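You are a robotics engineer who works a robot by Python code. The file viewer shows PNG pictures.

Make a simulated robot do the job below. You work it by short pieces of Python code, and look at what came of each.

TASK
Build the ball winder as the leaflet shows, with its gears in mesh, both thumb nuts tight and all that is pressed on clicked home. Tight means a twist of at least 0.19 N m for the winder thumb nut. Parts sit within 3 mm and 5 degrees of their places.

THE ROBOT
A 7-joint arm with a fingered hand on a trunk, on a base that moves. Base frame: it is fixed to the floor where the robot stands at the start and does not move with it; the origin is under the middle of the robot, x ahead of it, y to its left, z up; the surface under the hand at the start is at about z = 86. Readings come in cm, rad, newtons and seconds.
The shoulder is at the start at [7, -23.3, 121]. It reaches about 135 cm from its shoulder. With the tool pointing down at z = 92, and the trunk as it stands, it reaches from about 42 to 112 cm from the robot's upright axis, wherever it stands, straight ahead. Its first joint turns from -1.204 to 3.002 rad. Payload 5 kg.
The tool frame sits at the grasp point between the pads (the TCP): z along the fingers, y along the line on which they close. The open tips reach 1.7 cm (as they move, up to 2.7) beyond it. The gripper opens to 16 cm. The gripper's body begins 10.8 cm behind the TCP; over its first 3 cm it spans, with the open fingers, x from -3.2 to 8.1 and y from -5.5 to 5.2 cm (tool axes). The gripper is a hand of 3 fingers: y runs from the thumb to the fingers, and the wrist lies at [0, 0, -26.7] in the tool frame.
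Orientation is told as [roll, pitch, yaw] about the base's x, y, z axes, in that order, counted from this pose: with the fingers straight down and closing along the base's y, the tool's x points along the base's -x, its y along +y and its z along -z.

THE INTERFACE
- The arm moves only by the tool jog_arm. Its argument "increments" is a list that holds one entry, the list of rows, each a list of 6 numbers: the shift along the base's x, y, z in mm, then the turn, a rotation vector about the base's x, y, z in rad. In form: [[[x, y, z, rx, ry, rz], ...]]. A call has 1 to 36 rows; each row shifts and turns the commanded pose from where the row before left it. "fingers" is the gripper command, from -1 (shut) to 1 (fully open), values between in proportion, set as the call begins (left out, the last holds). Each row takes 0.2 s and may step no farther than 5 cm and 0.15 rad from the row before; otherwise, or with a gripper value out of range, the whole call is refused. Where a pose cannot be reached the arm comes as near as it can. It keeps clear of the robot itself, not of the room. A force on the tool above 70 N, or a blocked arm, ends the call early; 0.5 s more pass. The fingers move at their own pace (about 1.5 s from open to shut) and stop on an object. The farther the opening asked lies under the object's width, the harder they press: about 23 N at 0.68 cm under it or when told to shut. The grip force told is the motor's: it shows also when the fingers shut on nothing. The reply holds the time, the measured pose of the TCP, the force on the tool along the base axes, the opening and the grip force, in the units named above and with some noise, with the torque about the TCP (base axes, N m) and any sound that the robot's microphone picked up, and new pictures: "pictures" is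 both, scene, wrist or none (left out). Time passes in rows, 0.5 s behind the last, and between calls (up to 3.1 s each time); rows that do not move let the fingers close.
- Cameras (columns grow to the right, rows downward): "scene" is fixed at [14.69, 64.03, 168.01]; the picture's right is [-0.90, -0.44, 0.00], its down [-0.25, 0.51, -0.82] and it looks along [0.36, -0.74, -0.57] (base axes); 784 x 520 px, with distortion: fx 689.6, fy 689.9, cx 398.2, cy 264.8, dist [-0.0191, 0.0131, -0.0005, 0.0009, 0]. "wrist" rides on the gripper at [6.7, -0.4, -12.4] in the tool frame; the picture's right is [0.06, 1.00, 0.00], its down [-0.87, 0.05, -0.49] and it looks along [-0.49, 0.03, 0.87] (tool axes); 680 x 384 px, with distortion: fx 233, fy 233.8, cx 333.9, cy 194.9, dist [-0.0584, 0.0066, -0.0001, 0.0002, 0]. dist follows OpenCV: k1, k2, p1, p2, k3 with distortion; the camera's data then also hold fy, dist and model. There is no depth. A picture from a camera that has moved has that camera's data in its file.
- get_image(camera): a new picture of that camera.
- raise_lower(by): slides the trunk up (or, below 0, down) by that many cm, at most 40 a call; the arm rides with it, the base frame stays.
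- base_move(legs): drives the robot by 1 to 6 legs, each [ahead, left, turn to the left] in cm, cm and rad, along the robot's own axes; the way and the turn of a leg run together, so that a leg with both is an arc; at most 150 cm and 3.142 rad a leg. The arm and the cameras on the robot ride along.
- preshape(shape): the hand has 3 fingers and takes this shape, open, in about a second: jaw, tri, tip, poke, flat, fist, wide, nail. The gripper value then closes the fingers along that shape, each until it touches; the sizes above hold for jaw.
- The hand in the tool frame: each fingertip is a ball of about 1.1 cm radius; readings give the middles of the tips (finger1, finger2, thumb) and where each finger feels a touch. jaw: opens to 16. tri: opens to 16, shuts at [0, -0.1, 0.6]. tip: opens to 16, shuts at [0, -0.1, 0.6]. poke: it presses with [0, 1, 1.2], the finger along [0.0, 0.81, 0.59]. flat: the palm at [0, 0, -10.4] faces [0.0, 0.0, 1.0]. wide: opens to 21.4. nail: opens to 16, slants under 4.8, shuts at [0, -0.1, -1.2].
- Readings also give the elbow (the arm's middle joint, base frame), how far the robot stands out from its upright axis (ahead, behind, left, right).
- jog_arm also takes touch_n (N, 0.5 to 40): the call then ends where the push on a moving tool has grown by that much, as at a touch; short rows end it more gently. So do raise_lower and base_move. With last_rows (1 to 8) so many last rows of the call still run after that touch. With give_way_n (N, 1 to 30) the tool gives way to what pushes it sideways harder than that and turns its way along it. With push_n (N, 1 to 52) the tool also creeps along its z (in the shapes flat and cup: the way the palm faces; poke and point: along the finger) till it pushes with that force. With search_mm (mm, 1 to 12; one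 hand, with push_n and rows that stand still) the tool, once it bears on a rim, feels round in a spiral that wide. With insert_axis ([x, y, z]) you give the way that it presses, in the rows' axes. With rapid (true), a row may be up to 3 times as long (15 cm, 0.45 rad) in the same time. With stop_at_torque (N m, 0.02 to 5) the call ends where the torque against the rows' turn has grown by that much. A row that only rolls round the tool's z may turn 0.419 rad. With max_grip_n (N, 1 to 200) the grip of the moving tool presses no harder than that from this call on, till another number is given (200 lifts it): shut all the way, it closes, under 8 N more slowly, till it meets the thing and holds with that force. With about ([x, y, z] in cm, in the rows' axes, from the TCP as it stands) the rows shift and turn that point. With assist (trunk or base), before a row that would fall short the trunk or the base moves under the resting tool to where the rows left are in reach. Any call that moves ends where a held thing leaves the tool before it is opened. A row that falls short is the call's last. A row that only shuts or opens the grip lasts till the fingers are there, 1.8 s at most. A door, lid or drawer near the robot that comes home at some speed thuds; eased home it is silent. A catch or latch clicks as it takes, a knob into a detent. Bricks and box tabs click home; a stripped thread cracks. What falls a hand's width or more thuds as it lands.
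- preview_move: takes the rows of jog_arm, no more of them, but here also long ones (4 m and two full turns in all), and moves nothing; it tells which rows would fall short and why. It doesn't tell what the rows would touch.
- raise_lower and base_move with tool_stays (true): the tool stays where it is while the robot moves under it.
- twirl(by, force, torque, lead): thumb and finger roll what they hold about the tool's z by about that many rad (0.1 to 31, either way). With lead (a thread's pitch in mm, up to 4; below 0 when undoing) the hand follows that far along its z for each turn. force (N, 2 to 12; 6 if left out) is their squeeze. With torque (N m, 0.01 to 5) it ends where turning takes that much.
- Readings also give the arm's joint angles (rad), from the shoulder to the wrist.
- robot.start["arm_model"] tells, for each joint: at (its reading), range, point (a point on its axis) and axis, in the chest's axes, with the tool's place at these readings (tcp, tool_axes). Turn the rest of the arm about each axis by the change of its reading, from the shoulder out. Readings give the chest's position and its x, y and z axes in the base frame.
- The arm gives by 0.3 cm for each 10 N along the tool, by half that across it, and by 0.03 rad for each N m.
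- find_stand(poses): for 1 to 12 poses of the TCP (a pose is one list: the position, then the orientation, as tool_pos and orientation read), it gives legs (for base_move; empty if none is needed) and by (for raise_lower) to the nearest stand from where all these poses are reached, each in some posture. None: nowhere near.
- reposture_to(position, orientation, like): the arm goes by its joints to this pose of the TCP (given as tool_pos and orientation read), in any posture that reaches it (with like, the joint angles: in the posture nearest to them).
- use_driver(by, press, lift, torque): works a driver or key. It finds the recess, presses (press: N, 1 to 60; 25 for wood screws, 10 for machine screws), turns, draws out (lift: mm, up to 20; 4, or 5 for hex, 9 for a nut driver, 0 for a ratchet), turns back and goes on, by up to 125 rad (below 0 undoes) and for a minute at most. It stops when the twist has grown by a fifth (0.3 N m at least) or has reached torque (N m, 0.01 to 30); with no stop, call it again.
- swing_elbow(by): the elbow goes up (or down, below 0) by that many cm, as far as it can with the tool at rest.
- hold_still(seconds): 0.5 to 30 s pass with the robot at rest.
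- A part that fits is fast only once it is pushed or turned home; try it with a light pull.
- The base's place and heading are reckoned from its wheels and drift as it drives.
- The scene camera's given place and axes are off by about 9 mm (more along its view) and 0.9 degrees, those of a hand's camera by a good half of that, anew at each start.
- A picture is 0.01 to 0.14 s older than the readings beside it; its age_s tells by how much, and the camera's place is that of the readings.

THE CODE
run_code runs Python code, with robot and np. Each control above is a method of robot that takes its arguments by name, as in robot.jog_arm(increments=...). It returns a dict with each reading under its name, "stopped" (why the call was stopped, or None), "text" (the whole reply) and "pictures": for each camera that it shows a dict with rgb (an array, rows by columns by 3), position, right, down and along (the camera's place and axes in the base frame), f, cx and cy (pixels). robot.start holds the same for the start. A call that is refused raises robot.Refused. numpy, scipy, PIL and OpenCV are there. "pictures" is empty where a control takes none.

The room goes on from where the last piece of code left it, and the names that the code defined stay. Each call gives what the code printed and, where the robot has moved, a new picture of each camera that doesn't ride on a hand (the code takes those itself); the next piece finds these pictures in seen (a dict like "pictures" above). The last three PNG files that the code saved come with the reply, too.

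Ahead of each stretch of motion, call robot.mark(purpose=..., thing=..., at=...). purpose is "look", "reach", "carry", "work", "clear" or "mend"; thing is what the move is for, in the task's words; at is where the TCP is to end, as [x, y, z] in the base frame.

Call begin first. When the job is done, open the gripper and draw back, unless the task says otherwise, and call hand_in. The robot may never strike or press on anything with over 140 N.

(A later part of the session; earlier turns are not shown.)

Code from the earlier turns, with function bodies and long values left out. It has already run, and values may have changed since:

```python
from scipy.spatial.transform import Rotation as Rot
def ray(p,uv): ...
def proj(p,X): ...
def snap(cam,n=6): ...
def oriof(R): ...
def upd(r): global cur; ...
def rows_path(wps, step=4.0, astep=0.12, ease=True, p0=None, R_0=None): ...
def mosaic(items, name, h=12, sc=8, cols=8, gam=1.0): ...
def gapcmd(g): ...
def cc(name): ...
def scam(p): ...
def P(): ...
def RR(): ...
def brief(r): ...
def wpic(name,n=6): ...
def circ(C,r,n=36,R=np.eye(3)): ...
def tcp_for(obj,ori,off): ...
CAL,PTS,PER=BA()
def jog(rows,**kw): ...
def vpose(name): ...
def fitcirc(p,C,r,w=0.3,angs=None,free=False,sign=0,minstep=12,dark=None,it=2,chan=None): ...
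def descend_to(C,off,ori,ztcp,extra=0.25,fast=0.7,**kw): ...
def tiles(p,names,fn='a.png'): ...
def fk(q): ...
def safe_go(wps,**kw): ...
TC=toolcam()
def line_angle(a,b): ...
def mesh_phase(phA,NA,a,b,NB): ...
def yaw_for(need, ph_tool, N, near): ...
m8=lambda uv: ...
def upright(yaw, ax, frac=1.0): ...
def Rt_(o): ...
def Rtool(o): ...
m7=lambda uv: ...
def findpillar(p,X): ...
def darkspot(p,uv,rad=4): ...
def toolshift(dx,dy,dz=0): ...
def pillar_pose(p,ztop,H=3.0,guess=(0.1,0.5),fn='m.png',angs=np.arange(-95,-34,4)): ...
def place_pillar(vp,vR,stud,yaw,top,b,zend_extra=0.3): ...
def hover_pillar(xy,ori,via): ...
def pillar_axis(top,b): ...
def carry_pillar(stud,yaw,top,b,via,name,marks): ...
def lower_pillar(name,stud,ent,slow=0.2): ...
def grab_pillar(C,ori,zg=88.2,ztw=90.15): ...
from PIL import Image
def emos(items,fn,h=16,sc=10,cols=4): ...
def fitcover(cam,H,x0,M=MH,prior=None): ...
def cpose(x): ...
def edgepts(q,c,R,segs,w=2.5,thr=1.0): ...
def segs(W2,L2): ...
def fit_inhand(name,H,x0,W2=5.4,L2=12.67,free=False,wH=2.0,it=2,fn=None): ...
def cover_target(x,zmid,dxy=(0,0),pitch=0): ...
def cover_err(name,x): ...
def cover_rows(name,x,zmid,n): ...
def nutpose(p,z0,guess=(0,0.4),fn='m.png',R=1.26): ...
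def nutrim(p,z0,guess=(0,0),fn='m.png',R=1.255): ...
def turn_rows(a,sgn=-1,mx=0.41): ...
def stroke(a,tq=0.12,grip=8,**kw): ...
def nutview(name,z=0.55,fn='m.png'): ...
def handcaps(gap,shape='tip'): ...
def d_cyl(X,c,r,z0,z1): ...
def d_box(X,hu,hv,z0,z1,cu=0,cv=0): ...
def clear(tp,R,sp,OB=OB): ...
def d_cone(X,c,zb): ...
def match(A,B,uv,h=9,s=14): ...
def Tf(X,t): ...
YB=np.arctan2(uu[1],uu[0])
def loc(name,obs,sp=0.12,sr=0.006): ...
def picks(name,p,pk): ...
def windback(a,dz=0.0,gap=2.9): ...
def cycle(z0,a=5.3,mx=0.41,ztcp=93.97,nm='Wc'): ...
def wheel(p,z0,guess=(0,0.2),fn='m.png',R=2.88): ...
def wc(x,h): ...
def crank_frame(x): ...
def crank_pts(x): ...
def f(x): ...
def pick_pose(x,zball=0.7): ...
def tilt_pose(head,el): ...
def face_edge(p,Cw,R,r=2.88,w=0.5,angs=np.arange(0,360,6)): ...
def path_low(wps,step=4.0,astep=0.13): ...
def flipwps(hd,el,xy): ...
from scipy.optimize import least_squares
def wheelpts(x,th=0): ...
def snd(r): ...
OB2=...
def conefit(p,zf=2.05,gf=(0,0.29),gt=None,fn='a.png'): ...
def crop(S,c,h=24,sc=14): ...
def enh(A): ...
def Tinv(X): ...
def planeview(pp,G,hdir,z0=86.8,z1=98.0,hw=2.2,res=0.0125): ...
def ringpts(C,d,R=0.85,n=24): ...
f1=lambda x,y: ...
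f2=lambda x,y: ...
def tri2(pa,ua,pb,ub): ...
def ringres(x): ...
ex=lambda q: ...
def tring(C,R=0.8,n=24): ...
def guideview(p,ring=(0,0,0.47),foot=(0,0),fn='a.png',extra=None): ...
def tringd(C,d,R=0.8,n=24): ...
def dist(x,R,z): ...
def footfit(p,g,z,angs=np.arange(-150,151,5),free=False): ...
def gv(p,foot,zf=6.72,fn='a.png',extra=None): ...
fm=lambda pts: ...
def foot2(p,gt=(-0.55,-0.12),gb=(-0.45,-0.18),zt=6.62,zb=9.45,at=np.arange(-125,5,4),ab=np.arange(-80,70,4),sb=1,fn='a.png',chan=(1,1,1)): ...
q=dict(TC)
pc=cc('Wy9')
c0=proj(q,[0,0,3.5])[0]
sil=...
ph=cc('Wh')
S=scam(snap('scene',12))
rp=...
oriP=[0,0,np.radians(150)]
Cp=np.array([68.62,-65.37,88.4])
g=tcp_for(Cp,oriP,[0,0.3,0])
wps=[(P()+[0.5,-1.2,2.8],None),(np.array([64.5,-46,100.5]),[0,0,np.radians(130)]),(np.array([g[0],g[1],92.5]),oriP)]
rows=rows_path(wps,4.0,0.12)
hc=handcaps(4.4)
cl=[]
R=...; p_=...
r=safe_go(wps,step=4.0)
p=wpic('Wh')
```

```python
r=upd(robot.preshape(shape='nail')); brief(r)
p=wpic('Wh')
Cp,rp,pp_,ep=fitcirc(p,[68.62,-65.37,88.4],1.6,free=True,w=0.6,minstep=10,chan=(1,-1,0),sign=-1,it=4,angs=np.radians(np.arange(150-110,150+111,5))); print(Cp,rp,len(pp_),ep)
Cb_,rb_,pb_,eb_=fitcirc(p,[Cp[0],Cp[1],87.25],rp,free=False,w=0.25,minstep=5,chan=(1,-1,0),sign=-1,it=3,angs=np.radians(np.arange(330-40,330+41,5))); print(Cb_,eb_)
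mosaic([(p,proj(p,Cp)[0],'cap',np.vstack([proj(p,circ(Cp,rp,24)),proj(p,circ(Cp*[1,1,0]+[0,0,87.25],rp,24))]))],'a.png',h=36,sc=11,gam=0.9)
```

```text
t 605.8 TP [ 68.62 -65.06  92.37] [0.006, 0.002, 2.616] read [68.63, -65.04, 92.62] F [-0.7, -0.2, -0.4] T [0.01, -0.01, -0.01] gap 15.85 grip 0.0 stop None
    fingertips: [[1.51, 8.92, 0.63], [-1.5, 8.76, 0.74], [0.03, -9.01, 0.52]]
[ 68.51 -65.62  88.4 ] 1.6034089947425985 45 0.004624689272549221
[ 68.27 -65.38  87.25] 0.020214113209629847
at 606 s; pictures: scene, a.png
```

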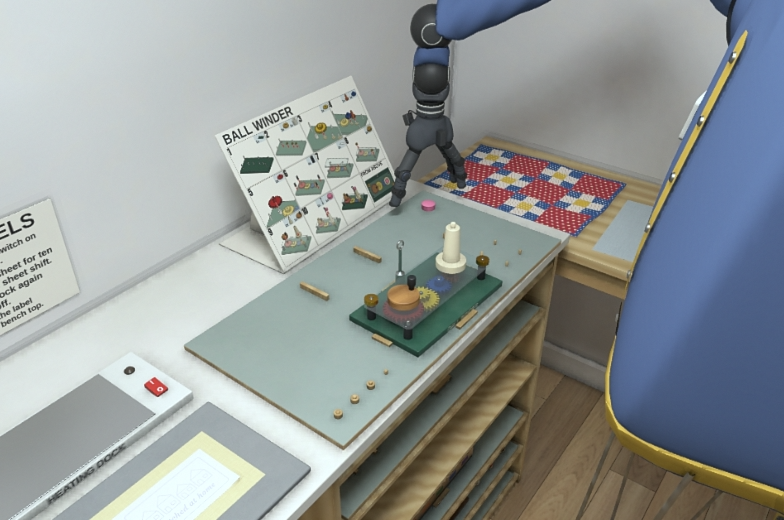

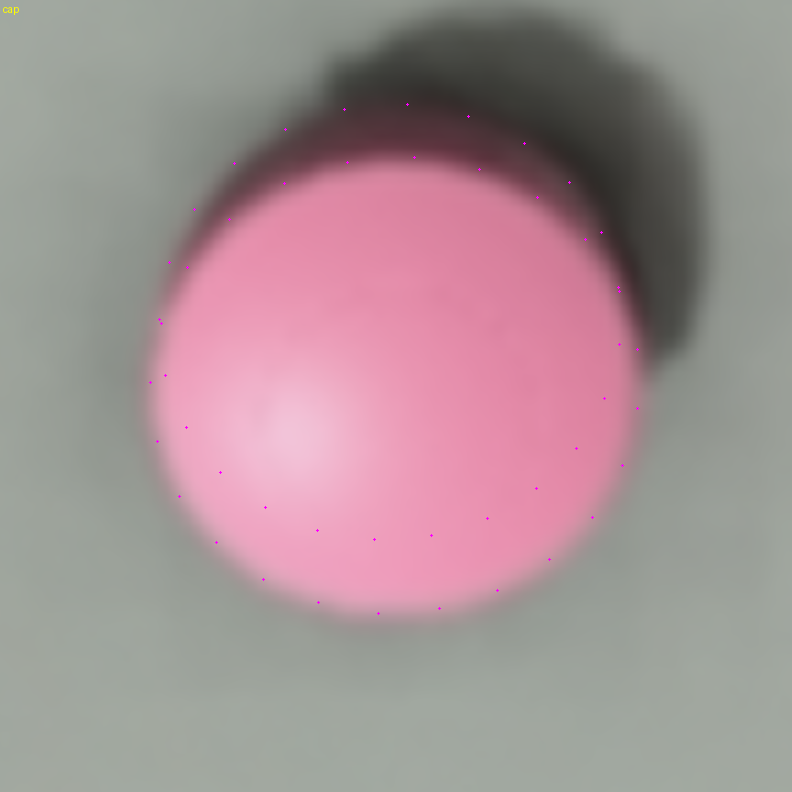

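```python
vp,vR=vpose('Wh'); g=tcp_for([Cp[0],Cp[1],0],oriP,[0,0.3,0]); d=(g-vp)*10
rows=[[d[0]/4,d[1]/4,-2.5,0,0,0]]*4+[[0,0,-3,0,0,0]]*3+[[0,0,-7,0,0,0],[0,0,(89.0-vp[2])*10+26,0,0,0]]
r=jog(rows,fingers=gapcmd(4.3))
p=wpic('Wh')
Cp,rp,pp_,ep=fitcirc(p,[Cp[0],Cp[1],88.4],1.6,free=True,w=0.5,minstep=10,chan=(1,-1,0),sign=-1,it=4,angs=np.radians(np.arange(150-110,150+111,5))); print(Cp,rp,len(pp_),ep,p['Rt'].T@(Cp-p['tp']))
mosaic([(p,proj(p,Cp)[0],'cap',np.vstack([proj(p,circ(Cp,rp,24)),proj(p,circ(Cp*[1,1,0]+[0,0,87.25],rp,24))]))],'a.png',h=75,sc=6,gam=0.9)
```

```text
t 608.2 TP [ 69.02 -65.43  89.14] [0.005, 0.003, 2.617] read [68.86, -65.76, 89.14] F [0.8, -0.2, 0.1] T [0.02, 0.02, 0.02] gap 4.57 grip 0.1 stop None
    fingertips: [[1.47, 3.09, -1.18], [-1.48, 3.03, -1.21], [-0.07, -3.52, -1.09]]
[ 68.65 -65.42  88.4 ] 1.6034295828600882 45 0.0031635893187111908 [-0.32  0.18  0.74]
at 608 s; pictures: scene, a.png
```

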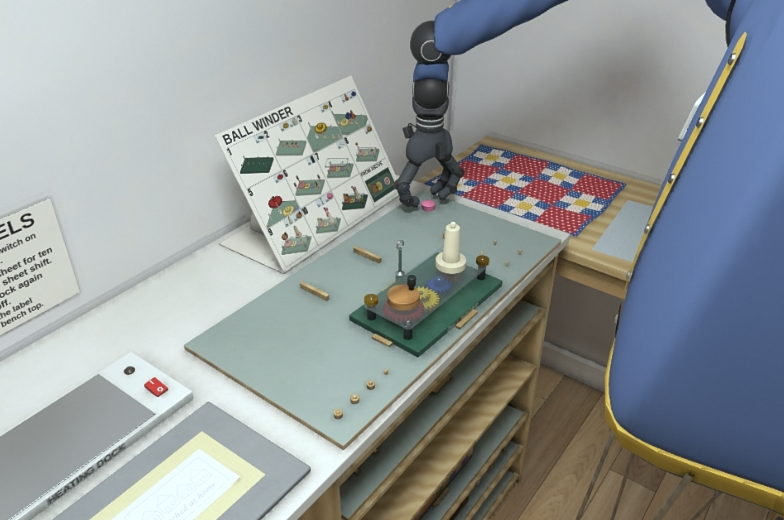

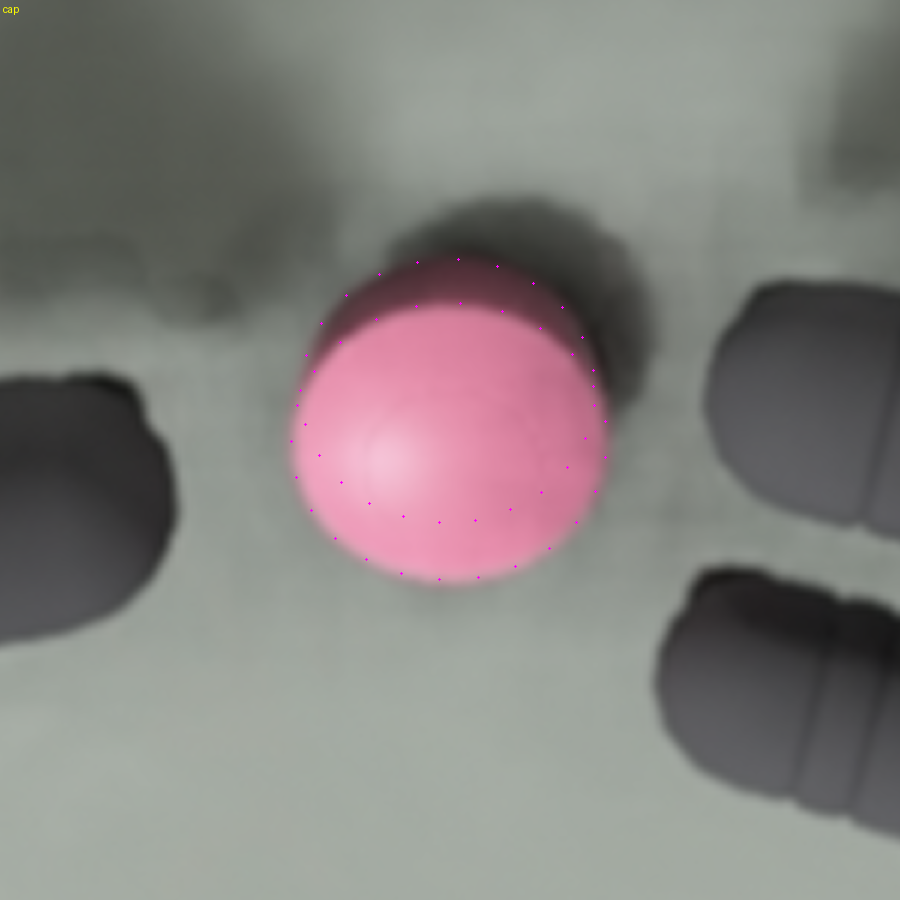

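```python
r=descend_to(Cp,[0,0.25],oriP,87.25,extra=0.35,fast=0.7,touch_n=3)
r=jog([[0,0,0,0,0,0]]*8,fingers=-1,max_grip_n=6)
def capfit(p,z=-1.15,g=(0,0.25),fn='a.png'):
    q=dict(TC); q['rgb']=p['rgb']
    C,r_,pt,e=fitcirc(q,[g[0],g[1],z],1.6,free=True,w=0.35,minstep=10,chan=(1,-1,0),sign=-1,it=4,angs=np.radians(np.r_[np.arange(135,250,4),np.arange(-75,-55,4),np.arange(75,105,4)]))
    C2,r2,pt2,e2=fitcirc(q,[C[0],C[1],z+1.15],1.6,free=False,w=0.3,minstep=5,chan=(1,-1,0),sign=-1,it=3,angs=np.radians(np.arange(-45,30,4)))
    zz=TC['position'][2]+(z-TC['position'][2])*1.6/r_
    print('top',C.round(3),round(r_,3),len(pt),round(e,3),'z by size',round(zz,2),'bottom',C2.round(3),round(e2,3))
    if fn: mosaic([(q,proj(q,C)[0],'cap',np.vstack([proj(q,circ(C,r_,24)),proj(q,circ(C+[0,0,1.15],r_,24))]))],fn,h=65,sc=7,gam=0.9)
    return C,C2
p=wpic('Wq1',4); capfit(p)
```

```text
t 610.2 TP [ 68.58 -65.28  87.25] [-0.008, -0.0, 2.617] read [68.6, -65.46, 87.17] F [0.3, 0.6, 0.3] T [-0.02, 0.0, 0.0] gap 4.18 grip 0.1 stop stopped in row 6: the force on the tool changed by as much as was asked; the commanded pose now lies on the row's line, as far along as the tool got
    fingertips: [[1.5, 3.26, -1.17], [-1.54, 3.26, -1.19], [0.0, -3.24, -1.23]]
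    stopped in row 6: the force on the tool changed by as much as was asked; the commanded pose now lies on the row's line, as far along as the tool got
t 612.9 TP [ 68.57 -65.27  87.26] [-0.008, -0.0, 2.616] read [68.6, -65.45, 87.18] F [-0.2, 0.5, 0.5] T [0.03, 0.0, -0.03] gap 1.75 grip 5.9 stop None
    mean force: [-0.23, -0.02, 0.16]
    fingertips: [[1.5, 1.58, -1.14], [-1.45, 1.62, -1.07], [-0.06, -2.7, -1.32]]
    touch: [[0.87, 0.91, -0.76], [-1.02, 1.05, -0.83], [-0.06, -1.86, -1.13]]
top [-0.13 -0.18 -1.15] 1.614 42 0.004 z by size -1.24 bottom [-0.07 -0.17  0.  ] 0.008
at 613 s; pictures: scene, a.png
```

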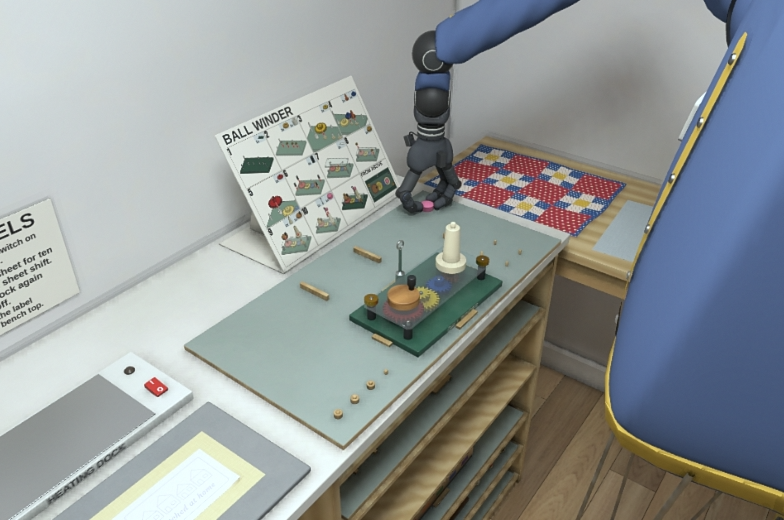

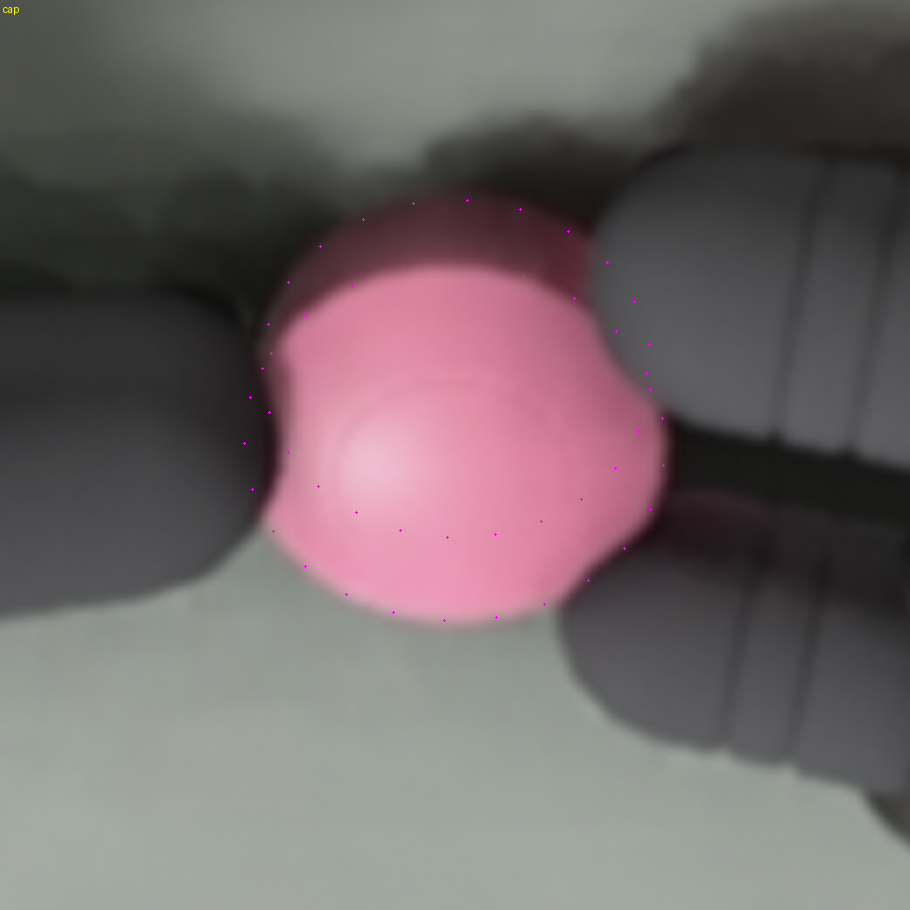

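```python
robot.mark(purpose='carry',thing='pink cap',at=[52.45,-39.25,101.0])
r=jog([[0,0,6,0,0,0],[0,0,8,0,0,0]])
p=wpic('Wq2',4); capfit(p,g=(-0.1,-0.17))
```

```text
t 613.7 TP [ 68.61 -65.34  88.63] [-0.008, 0.001, 2.617] read [68.46, -65.53, 88.57] F [0.4, -0.4, -0.7] T [0.05, -0.02, 0.01] gap 1.73 grip 5.8 stop None
    fingertips: [[1.46, 1.55, -1.14], [-1.45, 1.62, -1.07], [-0.06, -2.7, -1.32]]
    touch: [[0.84, 0.85, -0.84], [-0.98, 0.9, -0.89], [-0.03, -1.93, -1.16]]
top [-0.13 -0.21 -1.15] 1.609 42 0.005 z by size -1.21 bottom [-0.05 -0.2   0.  ] 0.002
at 614 s; pictures: scene, a.png
```

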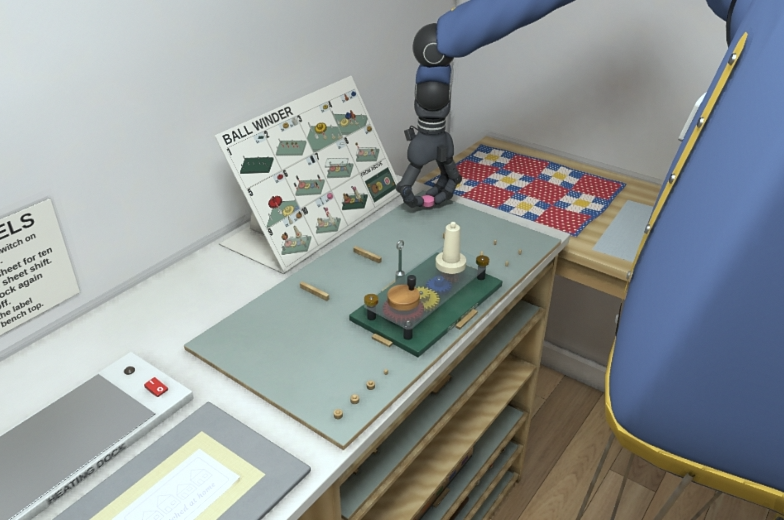

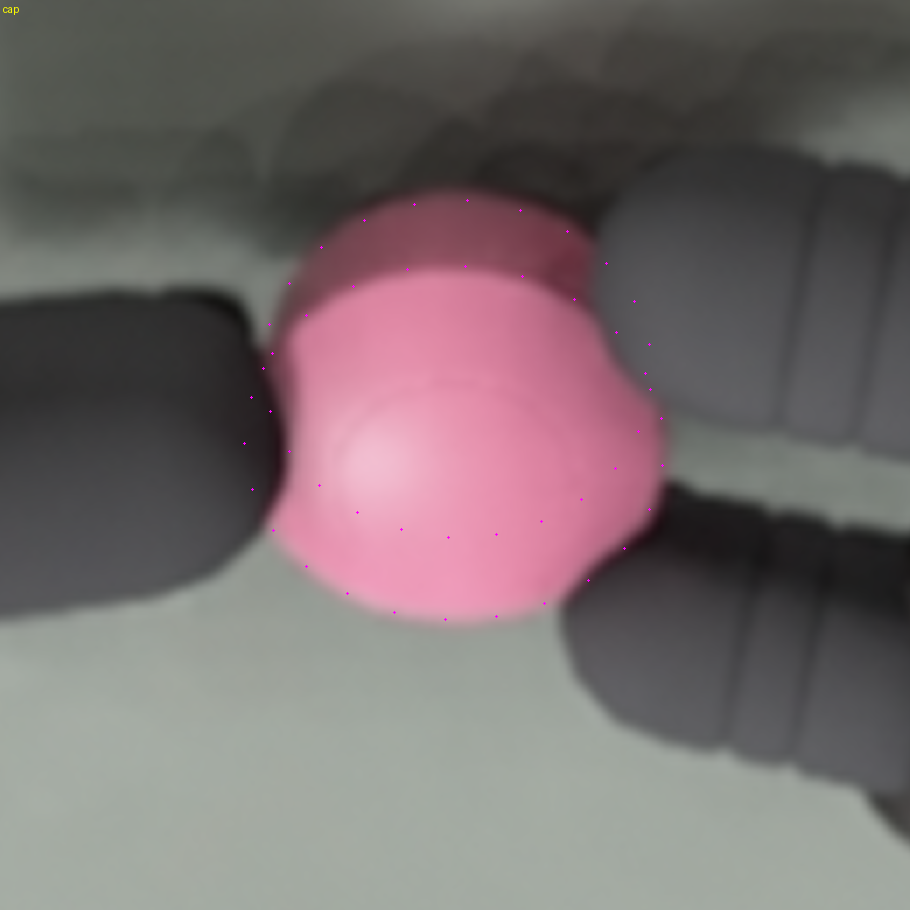

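```python
entP=np.array([-0.08,-0.2,0.02]); g=tcp_for([52.5,-39.13,0],oriP,entP*[1,1,0])
wps=[(P()+[-1.5,2.5,4.5],None),(np.array([60,-51.5,103.5]),oriP),(np.array([g[0]+1.2,g[1]-2,106.6]),oriP),(np.array([g[0],g[1],106.3]),oriP)]
r=safe_go(wps,step=4.0)
p=wpic('Wq3',6); capfit(p,g=(-0.1,-0.2),fn='m.png')
Image.fromarray(np.clip(p['rgb'],0,255).astype(np.uint8)).resize((1360,768),Image.LANCZOS).save('b.png')
tiles(p,['ax2','ax3','sBR','sFR','sFL','sBL','bBR','bFR','bFL','bBL','w1','w2','w3','peg'])
```

```text
t 616.4 TP [ 52.25 -39.3  106.41] [-0.001, -0.004, 2.616] read [52.15, -39.39, 106.54] F [0.1, -0.3, 0.0] T [0.0, -0.03, -0.01] gap 1.71 grip 6.1 stop None
    fingertips: [[1.46, 1.55, -1.14], [-1.47, 1.54, -1.08], [-0.06, -2.7, -1.32]]
    touch: [[0.86, 0.87, -0.91], [-1.0, 0.86, -0.94], [0.04, -1.97, -1.01]]
top [-0.16 -0.24 -1.15] 1.615 42 0.009 z by size -1.25 bottom [-0.09 -0.26  0.  ] 0.003
['ax2', 'ax3', 'sBR', 'sFR', 'sFL', 'sBL', 'bBR', 'bFR', 'bFL', 'bBL', 'w1', 'w2', 'w3', 'peg']
at 616 s; pictures: scene, m.png, b.png, a.png
```

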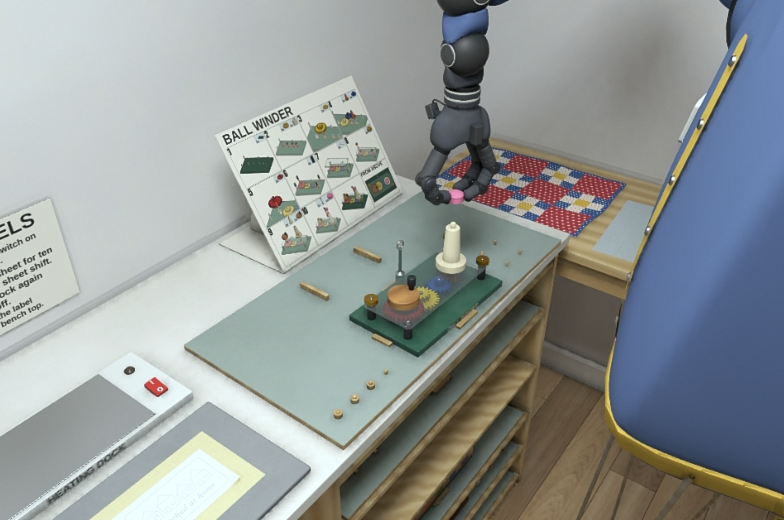

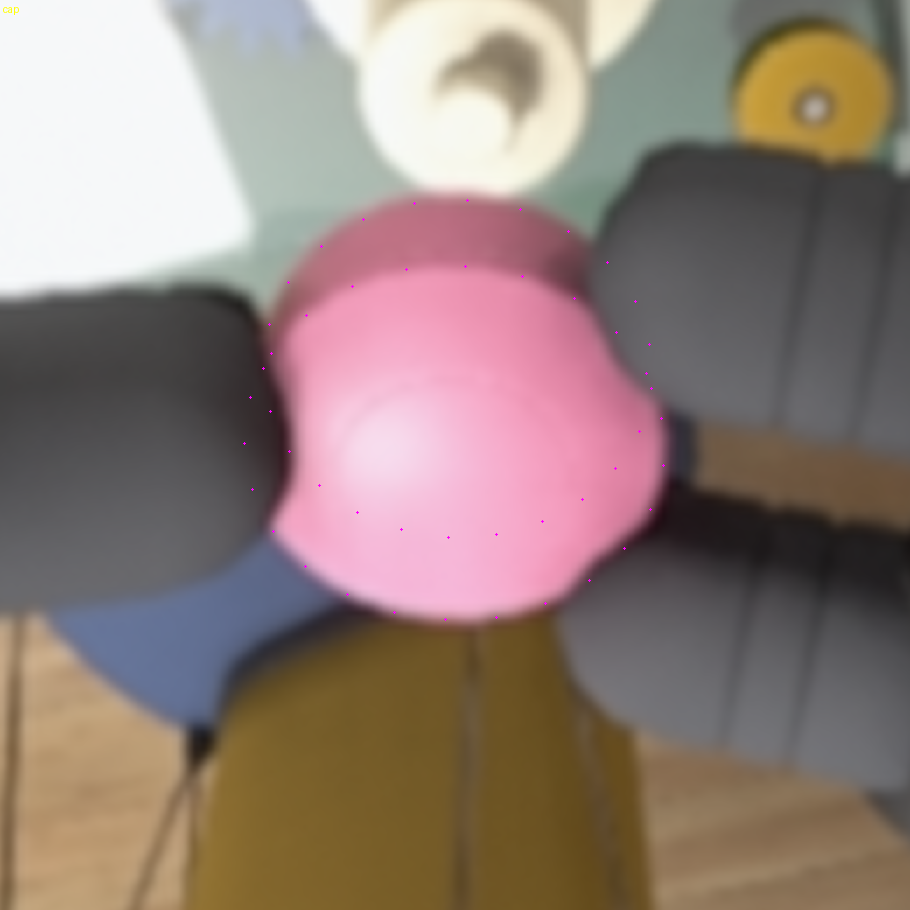

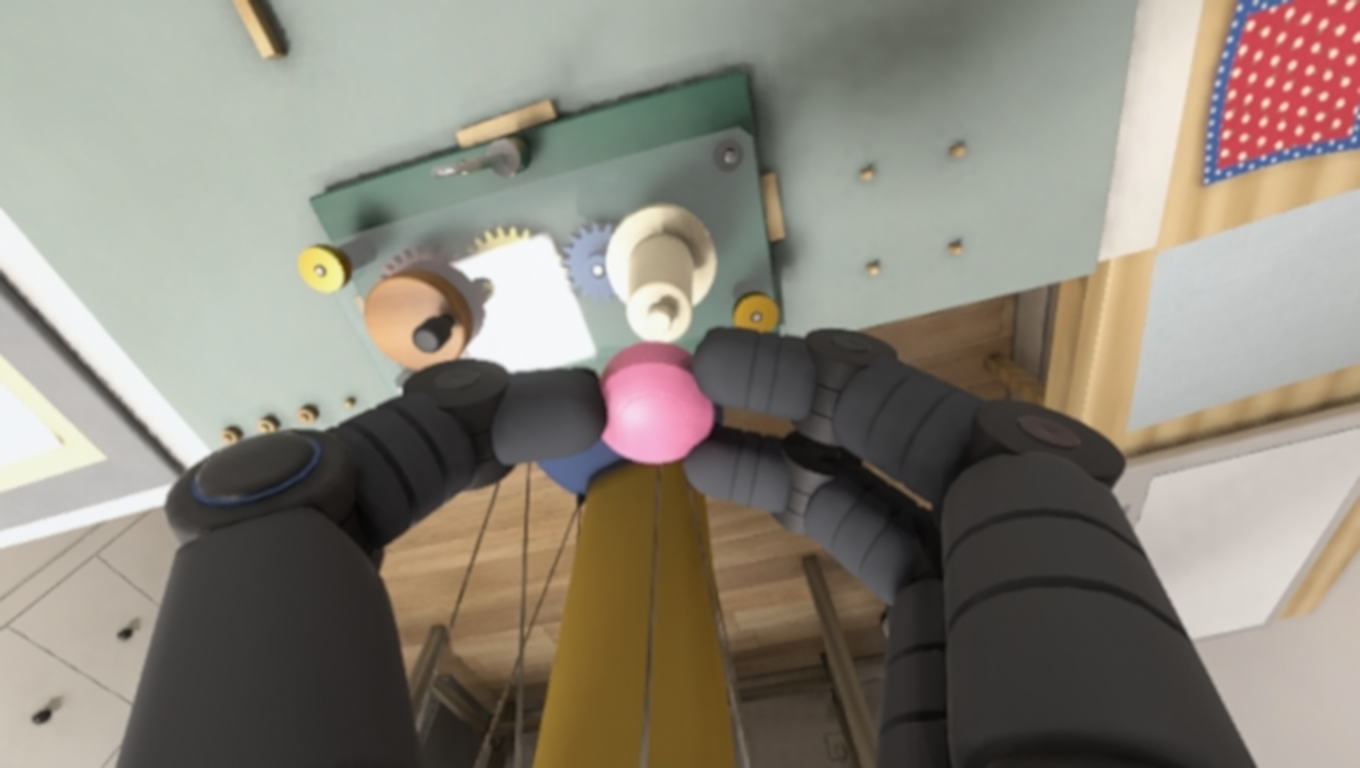

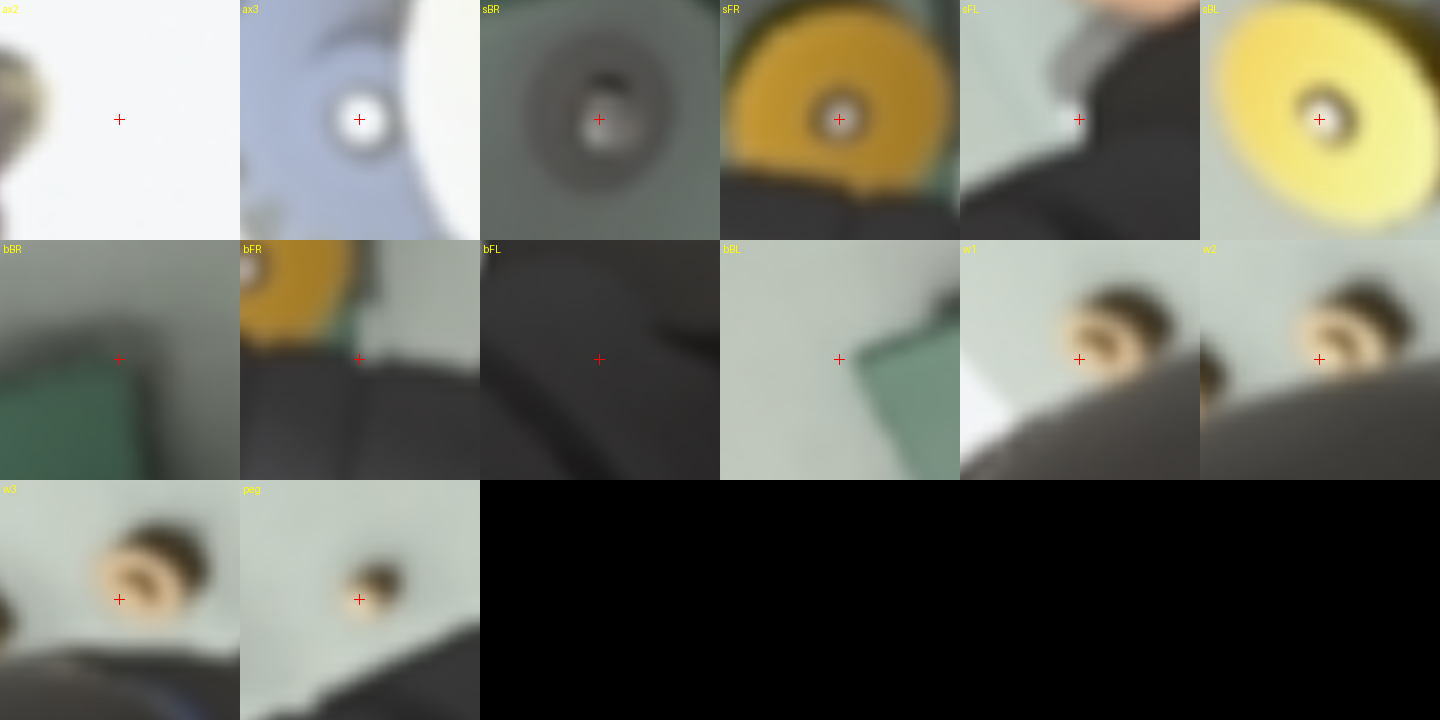

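```python
vp,vR=picks('Wq3',p,{'ax3':(2,2),'sBR':(6,6),'sFR':(2,0),'sBL':(4,-1),'bBR':(9,-4),'bBL':(16,1),'w1':(11,-5),'w2':(10,-4),'w3':(10,-3),'peg':(2,3)})
pc=cc('Wq3')
Ct,rt,pt,et=fitcirc(pc,[52.5,-39.13,100.95],1.25,free=True,w=0.3,minstep=8,chan=(1,0,0),sign=-1,it=4,angs=np.radians(np.r_[np.arange(330-40,330+41,5),np.arange(150-75,150-25,5),np.arange(150+30,150+76,5)]))
Cf,rf,pf,ef=fitcirc(pc,[52.5,-39.13,93.9],2.86,free=True,w=0.3,minstep=8,chan=(1,0,0),sign=-1,it=4,angs=np.radians(np.r_[np.arange(330+70,330+125,4),np.arange(330-125,330-70,4)]))
print('top',Ct,rt,et,len(pt),'flange',Cf,rf,ef,len(pf)); print('top in tool',vR.T@(Ct-vp))
Rc=np.array([60.79,-33.95,97.42])
mosaic([(pc,proj(pc,Ct-[0,0,2])[0],'cone',np.vstack([proj(pc,circ(Ct,rt,24)),proj(pc,circ(Ct+[0,0,0.85],0.5,12)),proj(pc,circ(Cf,rf,36))])),(pc,proj(pc,Rc-[0,0,3])[0],'guide',np.vstack([proj(pc,ringpts(Rc,YB+np.pi/2,0.7)),proj(pc,circ(Rc*[1,1,0]+[0,0,90.95],0.86,12))]))],'a.png',h=40,sc=9,gam=1.3)
```

```text
Wq3 res {'ax3': [0.2, -0.1], 'sBR': [-0.1, -0.5], 'sFR': [0.2, 0.3], 'sBL': [0.3, 0.1], 'bBR': [-0.3, 0.5], 'bBL': [-0.7, -0.1], 'w1': [-0.1, 0.1], 'w2': [-0.1, 0.1], 'w3': [-0.2, 0.0], 'peg': [0.6, -0.5]}
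pose [ 52.25 -39.32 106.38] [-0.01 -0.    2.62]
top [ 52.58 -39.24 100.95] 1.2442578592759943 0.007409383288114357 37 flange [ 52.6  -39.19  93.9 ] 2.866336238868381 0.006351023345970486 28
top in tool [ 0.28 -0.21  5.43]
at 616 s; pictures: a.png
```

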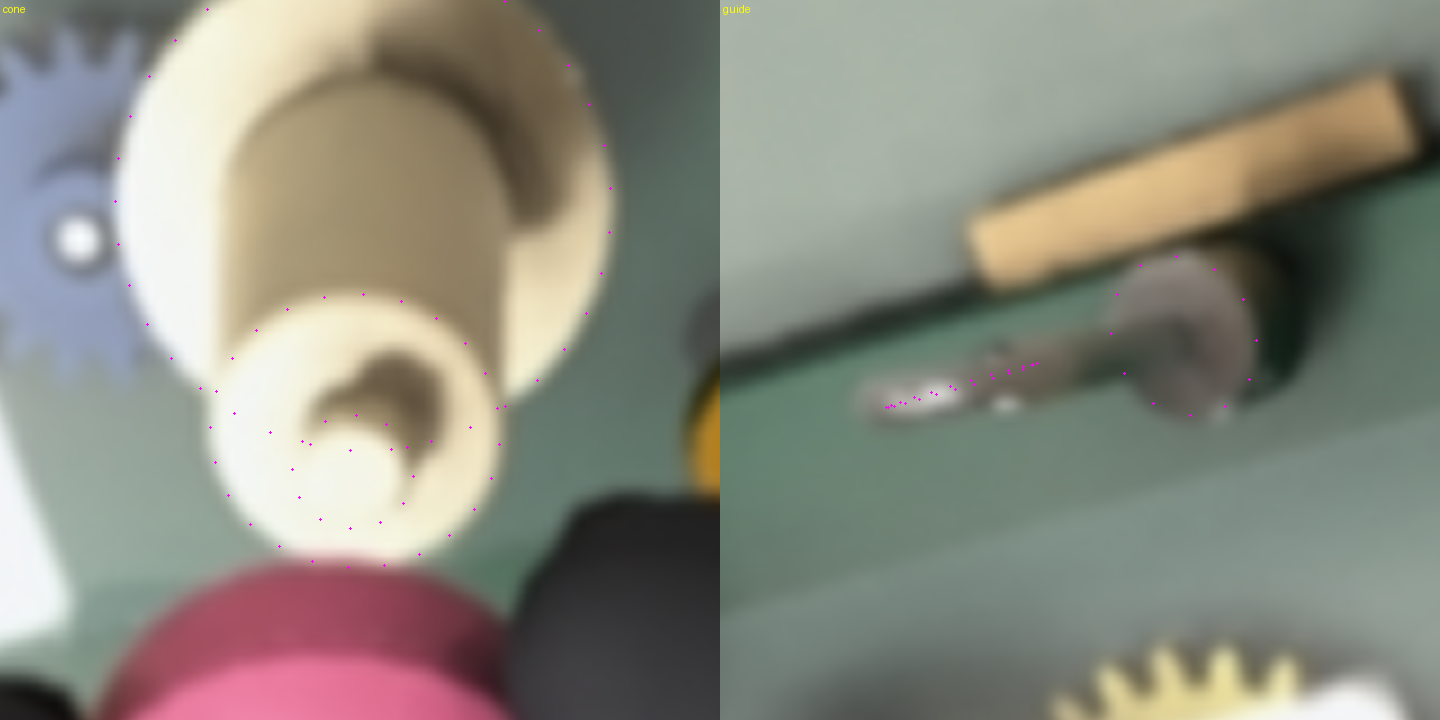

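```python
entP=np.array([-0.09,-0.25,0.0]); spig=np.array([Ct[0],Ct[1],101.8])-0.02*np.array([np.cos(np.radians(330)),np.sin(np.radians(330)),0])
g=tcp_for(spig+[0,0,0.45],oriP,entP); d=(g-vp)*10; rot=Rot.from_matrix(Rtool(oriP)@vR.T).as_rotvec(); print(d)
rows=[[d[0]/2,d[1]/2,d[2]*0.2,*rot],[d[0]/2,d[1]/2,d[2]*0.3,0,0,0],[0,0,d[2]*0.25,0,0,0],[0,0,d[2]*0.15,0,0,0],[0,0,d[2]*0.1,0,0,0]]
r=jog(rows)
p=wpic('Wq4',6); C1,C2=capfit(p,g=(-0.1,-0.25),fn='m.png')
tiles(p,['ax3','sBR','sFR','sBL','bBR','bBL','w1','w2','w3','peg'])
```

```text
[  2.75  -1.69 -41.27]
t 617.6 TP [ 52.75 -39.49 102.31] [0.004, -0.002, 2.624] read [52.58, -39.42, 102.22] F [-0.6, 0.0, -1.2] T [0.01, 0.03, -0.01] gap 1.7 grip 6.0 stop None
    fingertips: [[1.46, 1.55, -1.14], [-1.47, 1.54, -1.08], [-0.06, -2.7, -1.32]]
    touch: [[0.91, 0.87, -0.9], [-1.01, 0.9, -0.93], [-0.07, -1.86, -1.01]]
top [-0.17 -0.25 -1.15] 1.61 42 0.008 z by size -1.21 bottom [-0.07 -0.24  0.  ] 0.004
['ax3', 'sBR', 'sFR', 'sBL', 'bBR', 'bBL', 'w1', 'w2', 'w3', 'peg']
at 618 s; pictures: scene, m.png, a.png
```

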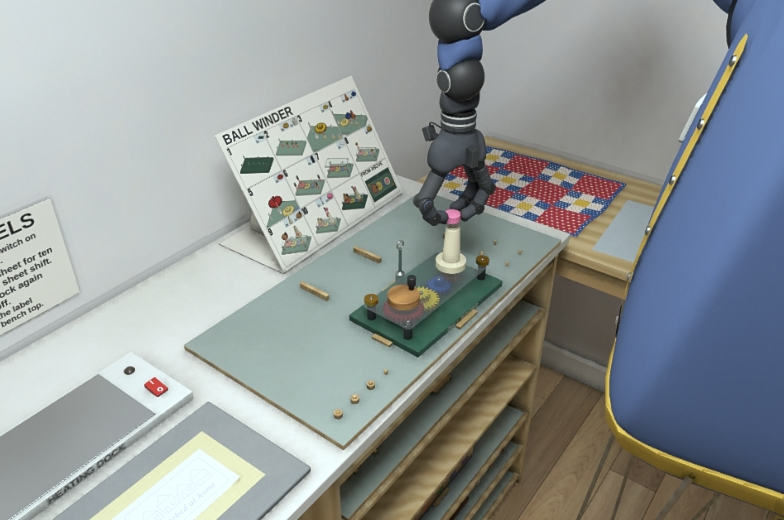

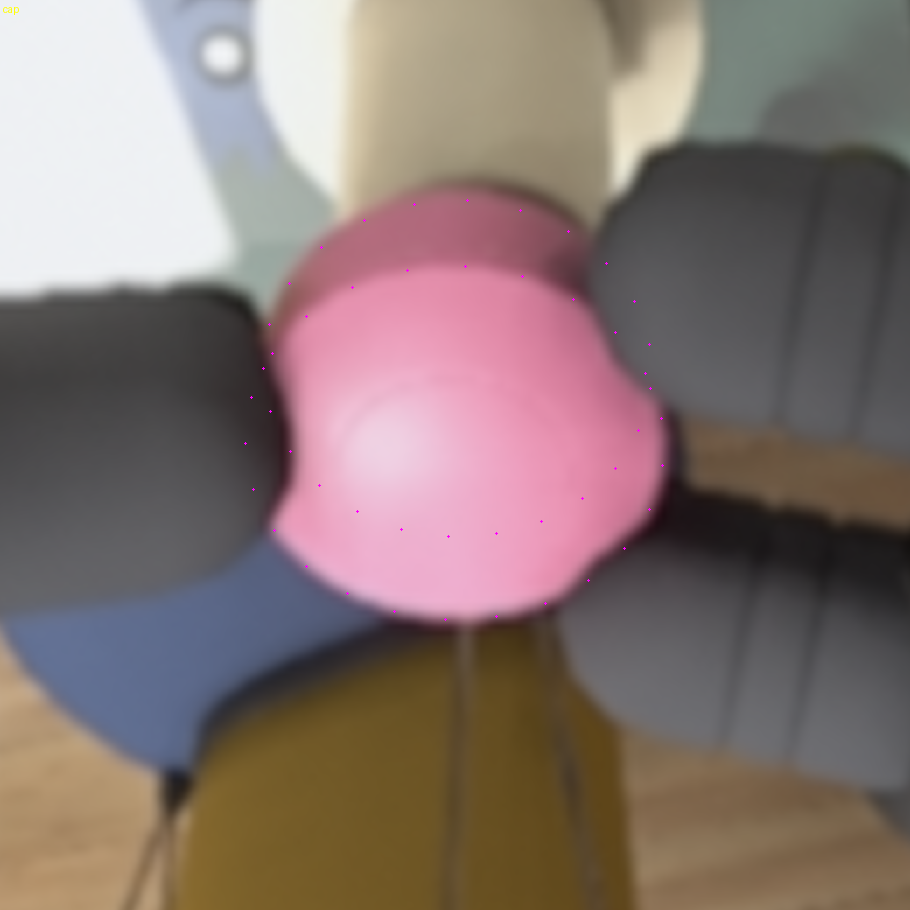

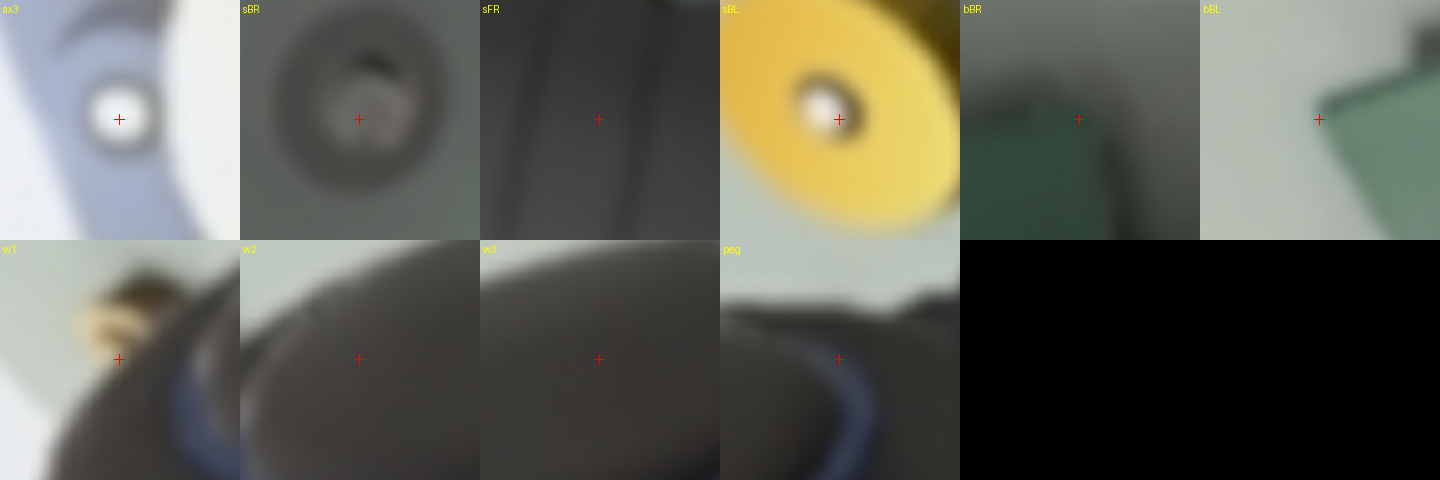

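```python
vp,vR=picks('Wq4',p,{'ax3':(1,-4),'sBR':(18,-4),'sBL':(-18,-10),'bBR':(14,-22),'bBL':(-5,-12),'w1':(-12,-13)})
pc=cc('Wq4'); print('spigot in tool',vR.T@(spig-vp))
Cf2,rf2,pf2,ef2=fitcirc(pc,[52.6,-39.19,93.9],2.866,free=True,w=0.3,minstep=8,chan=(1,0,0),sign=-1,it=4,angs=np.radians(np.r_[np.arange(330+70,330+125,4),np.arange(330-125,330-70,4)])); print('flange',Cf2,rf2,ef2,Cf2-Cf)
S=scam(snap('scene',16)); Wc_=vp+vR@entP
mosaic([(pc,proj(pc,Ct-[0,0,1])[0],'cone',np.vstack([proj(pc,circ(Ct,rt,36)),proj(pc,circ(Cf,rf,36)),proj(pc,circ(Wc_,1.6,36))])),(S,proj(S,Ct)[0],'s',np.vstack([proj(S,circ(Ct,rt,24)),proj(S,circ(Wc_,1.6,24))]))],'a.png',h=45,sc=8,gam=1.2)
mosaic([(S,proj(S,Ct+[0,0,1])[0],'s',np.vstack([proj(S,circ(Ct,rt,24)),proj(S,circ(Wc_,1.6,24))]))],'b.png',h=18,sc=22,gam=1.2)
```

```text
Wq4 res {'ax3': [0.0, 0.0], 'sBR': [-0.5, -0.3], 'sBL': [0.4, -0.0], 'bBR': [0.2, 0.9], 'bBL': [-0.6, -0.3], 'w1': [0.1, 0.3]}
pose [ 52.7  -39.44 102.09] [ 0.   -0.    2.63]
spigot in tool [-0.22 -0.12  0.29]
flange [ 52.66 -39.21  93.9 ] 2.84796803957048 0.00803096835631667 [ 0.06 -0.02  0.  ]
at 618 s; pictures: a.png, b.png
```

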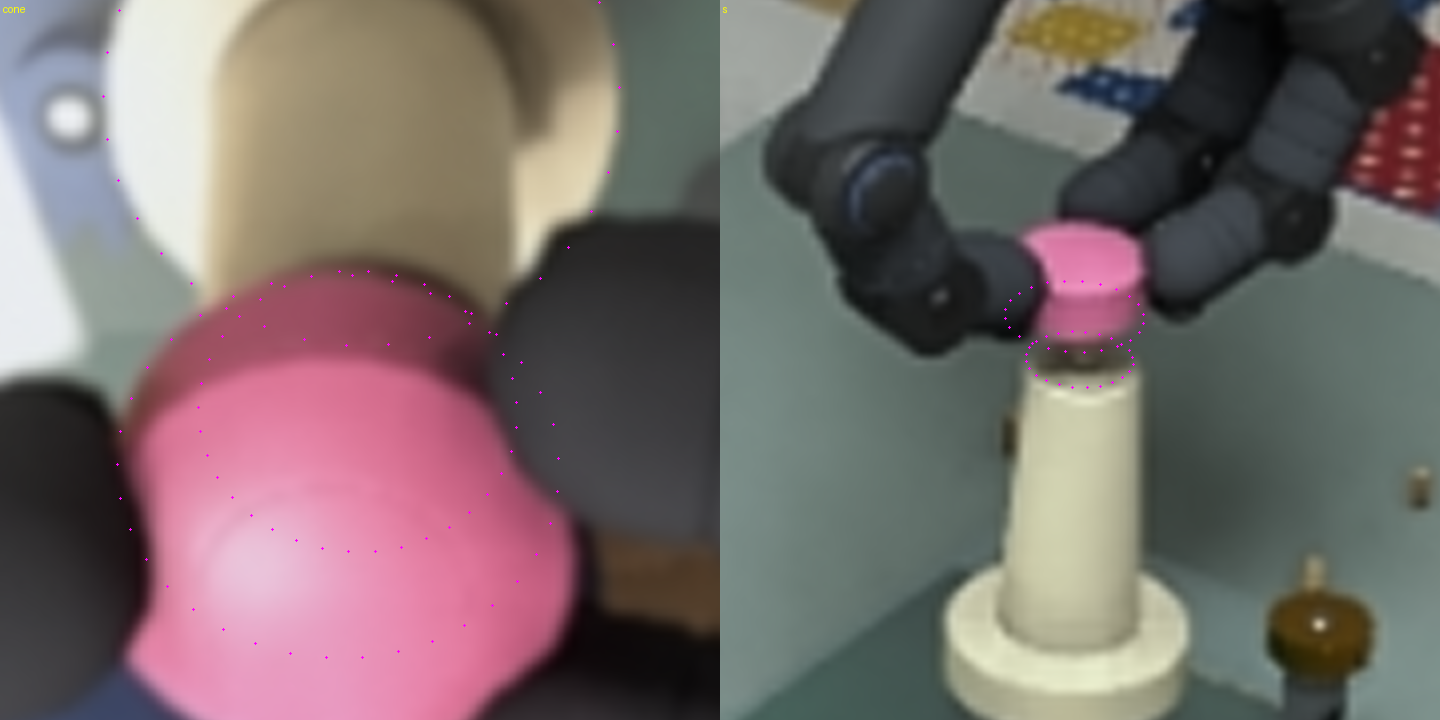

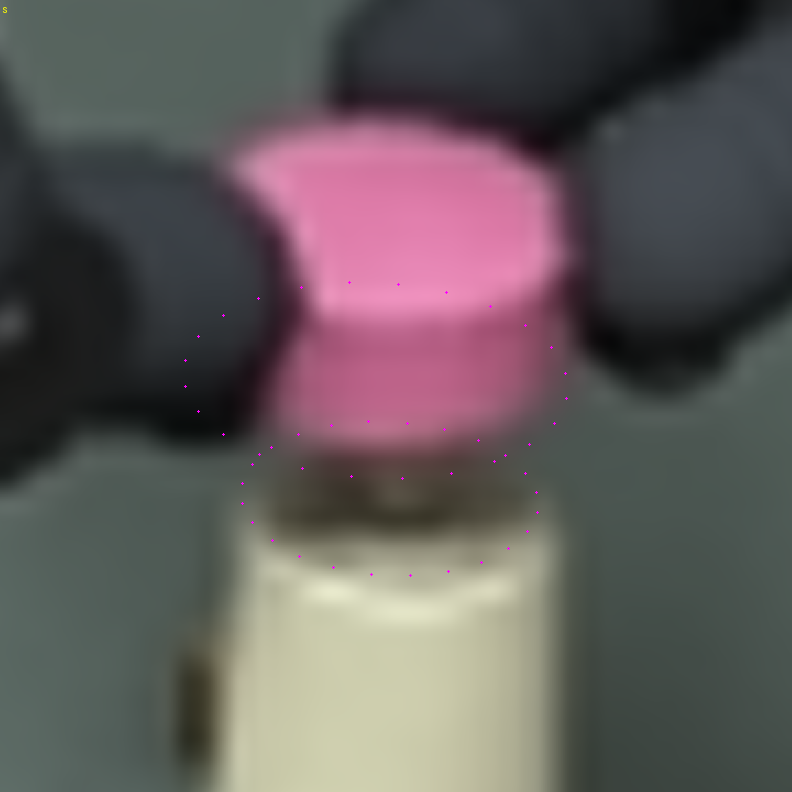

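```python
q=dict(TC); q['rgb']=p['rgb']; zt=102.27
Fq,rq,pq,eq=fitcirc(q,[-0.15,-0.15,zt-93.9],2.866,free=False,w=0.3,minstep=8,chan=(1,0,0),sign=-1,it=4,angs=np.radians(np.r_[np.arange(70,125,4),np.arange(-125,-70,4)])); print('flange',Fq,eq)
Fq2,rq,pq,eq=fitcirc(q,[-0.15,-0.15,zt-93.9],2.866,free=True,w=0.3,minstep=8,chan=(1,0,0),sign=-1,it=4,angs=np.radians(np.r_[np.arange(70,125,4),np.arange(-125,-70,4)])); print('flange free',Fq2,rq,eq)
Rt_=RR(); print('spigot by flange',Fq+Rt_.T@(spig-Cf), Fq2+Rt_.T@(spig-Cf))
Sq,_,ps,es=fitcirc(q,[-0.15,-0.15,zt-100.95],1.244,free=False,w=0.15,minstep=3,chan=(0,1,0),sign=1,it=3,angs=np.radians(np.arange(-25,50,4))); print('shoulder edge',Sq,es,len(ps))
mosaic([(q,proj(q,[0.8,0,1.5])[0],'s',np.vstack([proj(q,ps),proj(q,circ(Sq,1.244,24))]))],'a.png',h=36,sc=12,gam=1.0)
```

```text
flange [-0.18 -0.18  8.37] 0.009573309728782675
flange free [-0.18 -0.18  8.37] 2.873265530098755 0.010783782476205594
spigot by flange [-0.21 -0.11  0.47] [-0.21 -0.11  0.47]
shoulder edge [-0.14 -0.11  1.32] 0.009190616271945506 19
at 618 s; pictures: a.png
```

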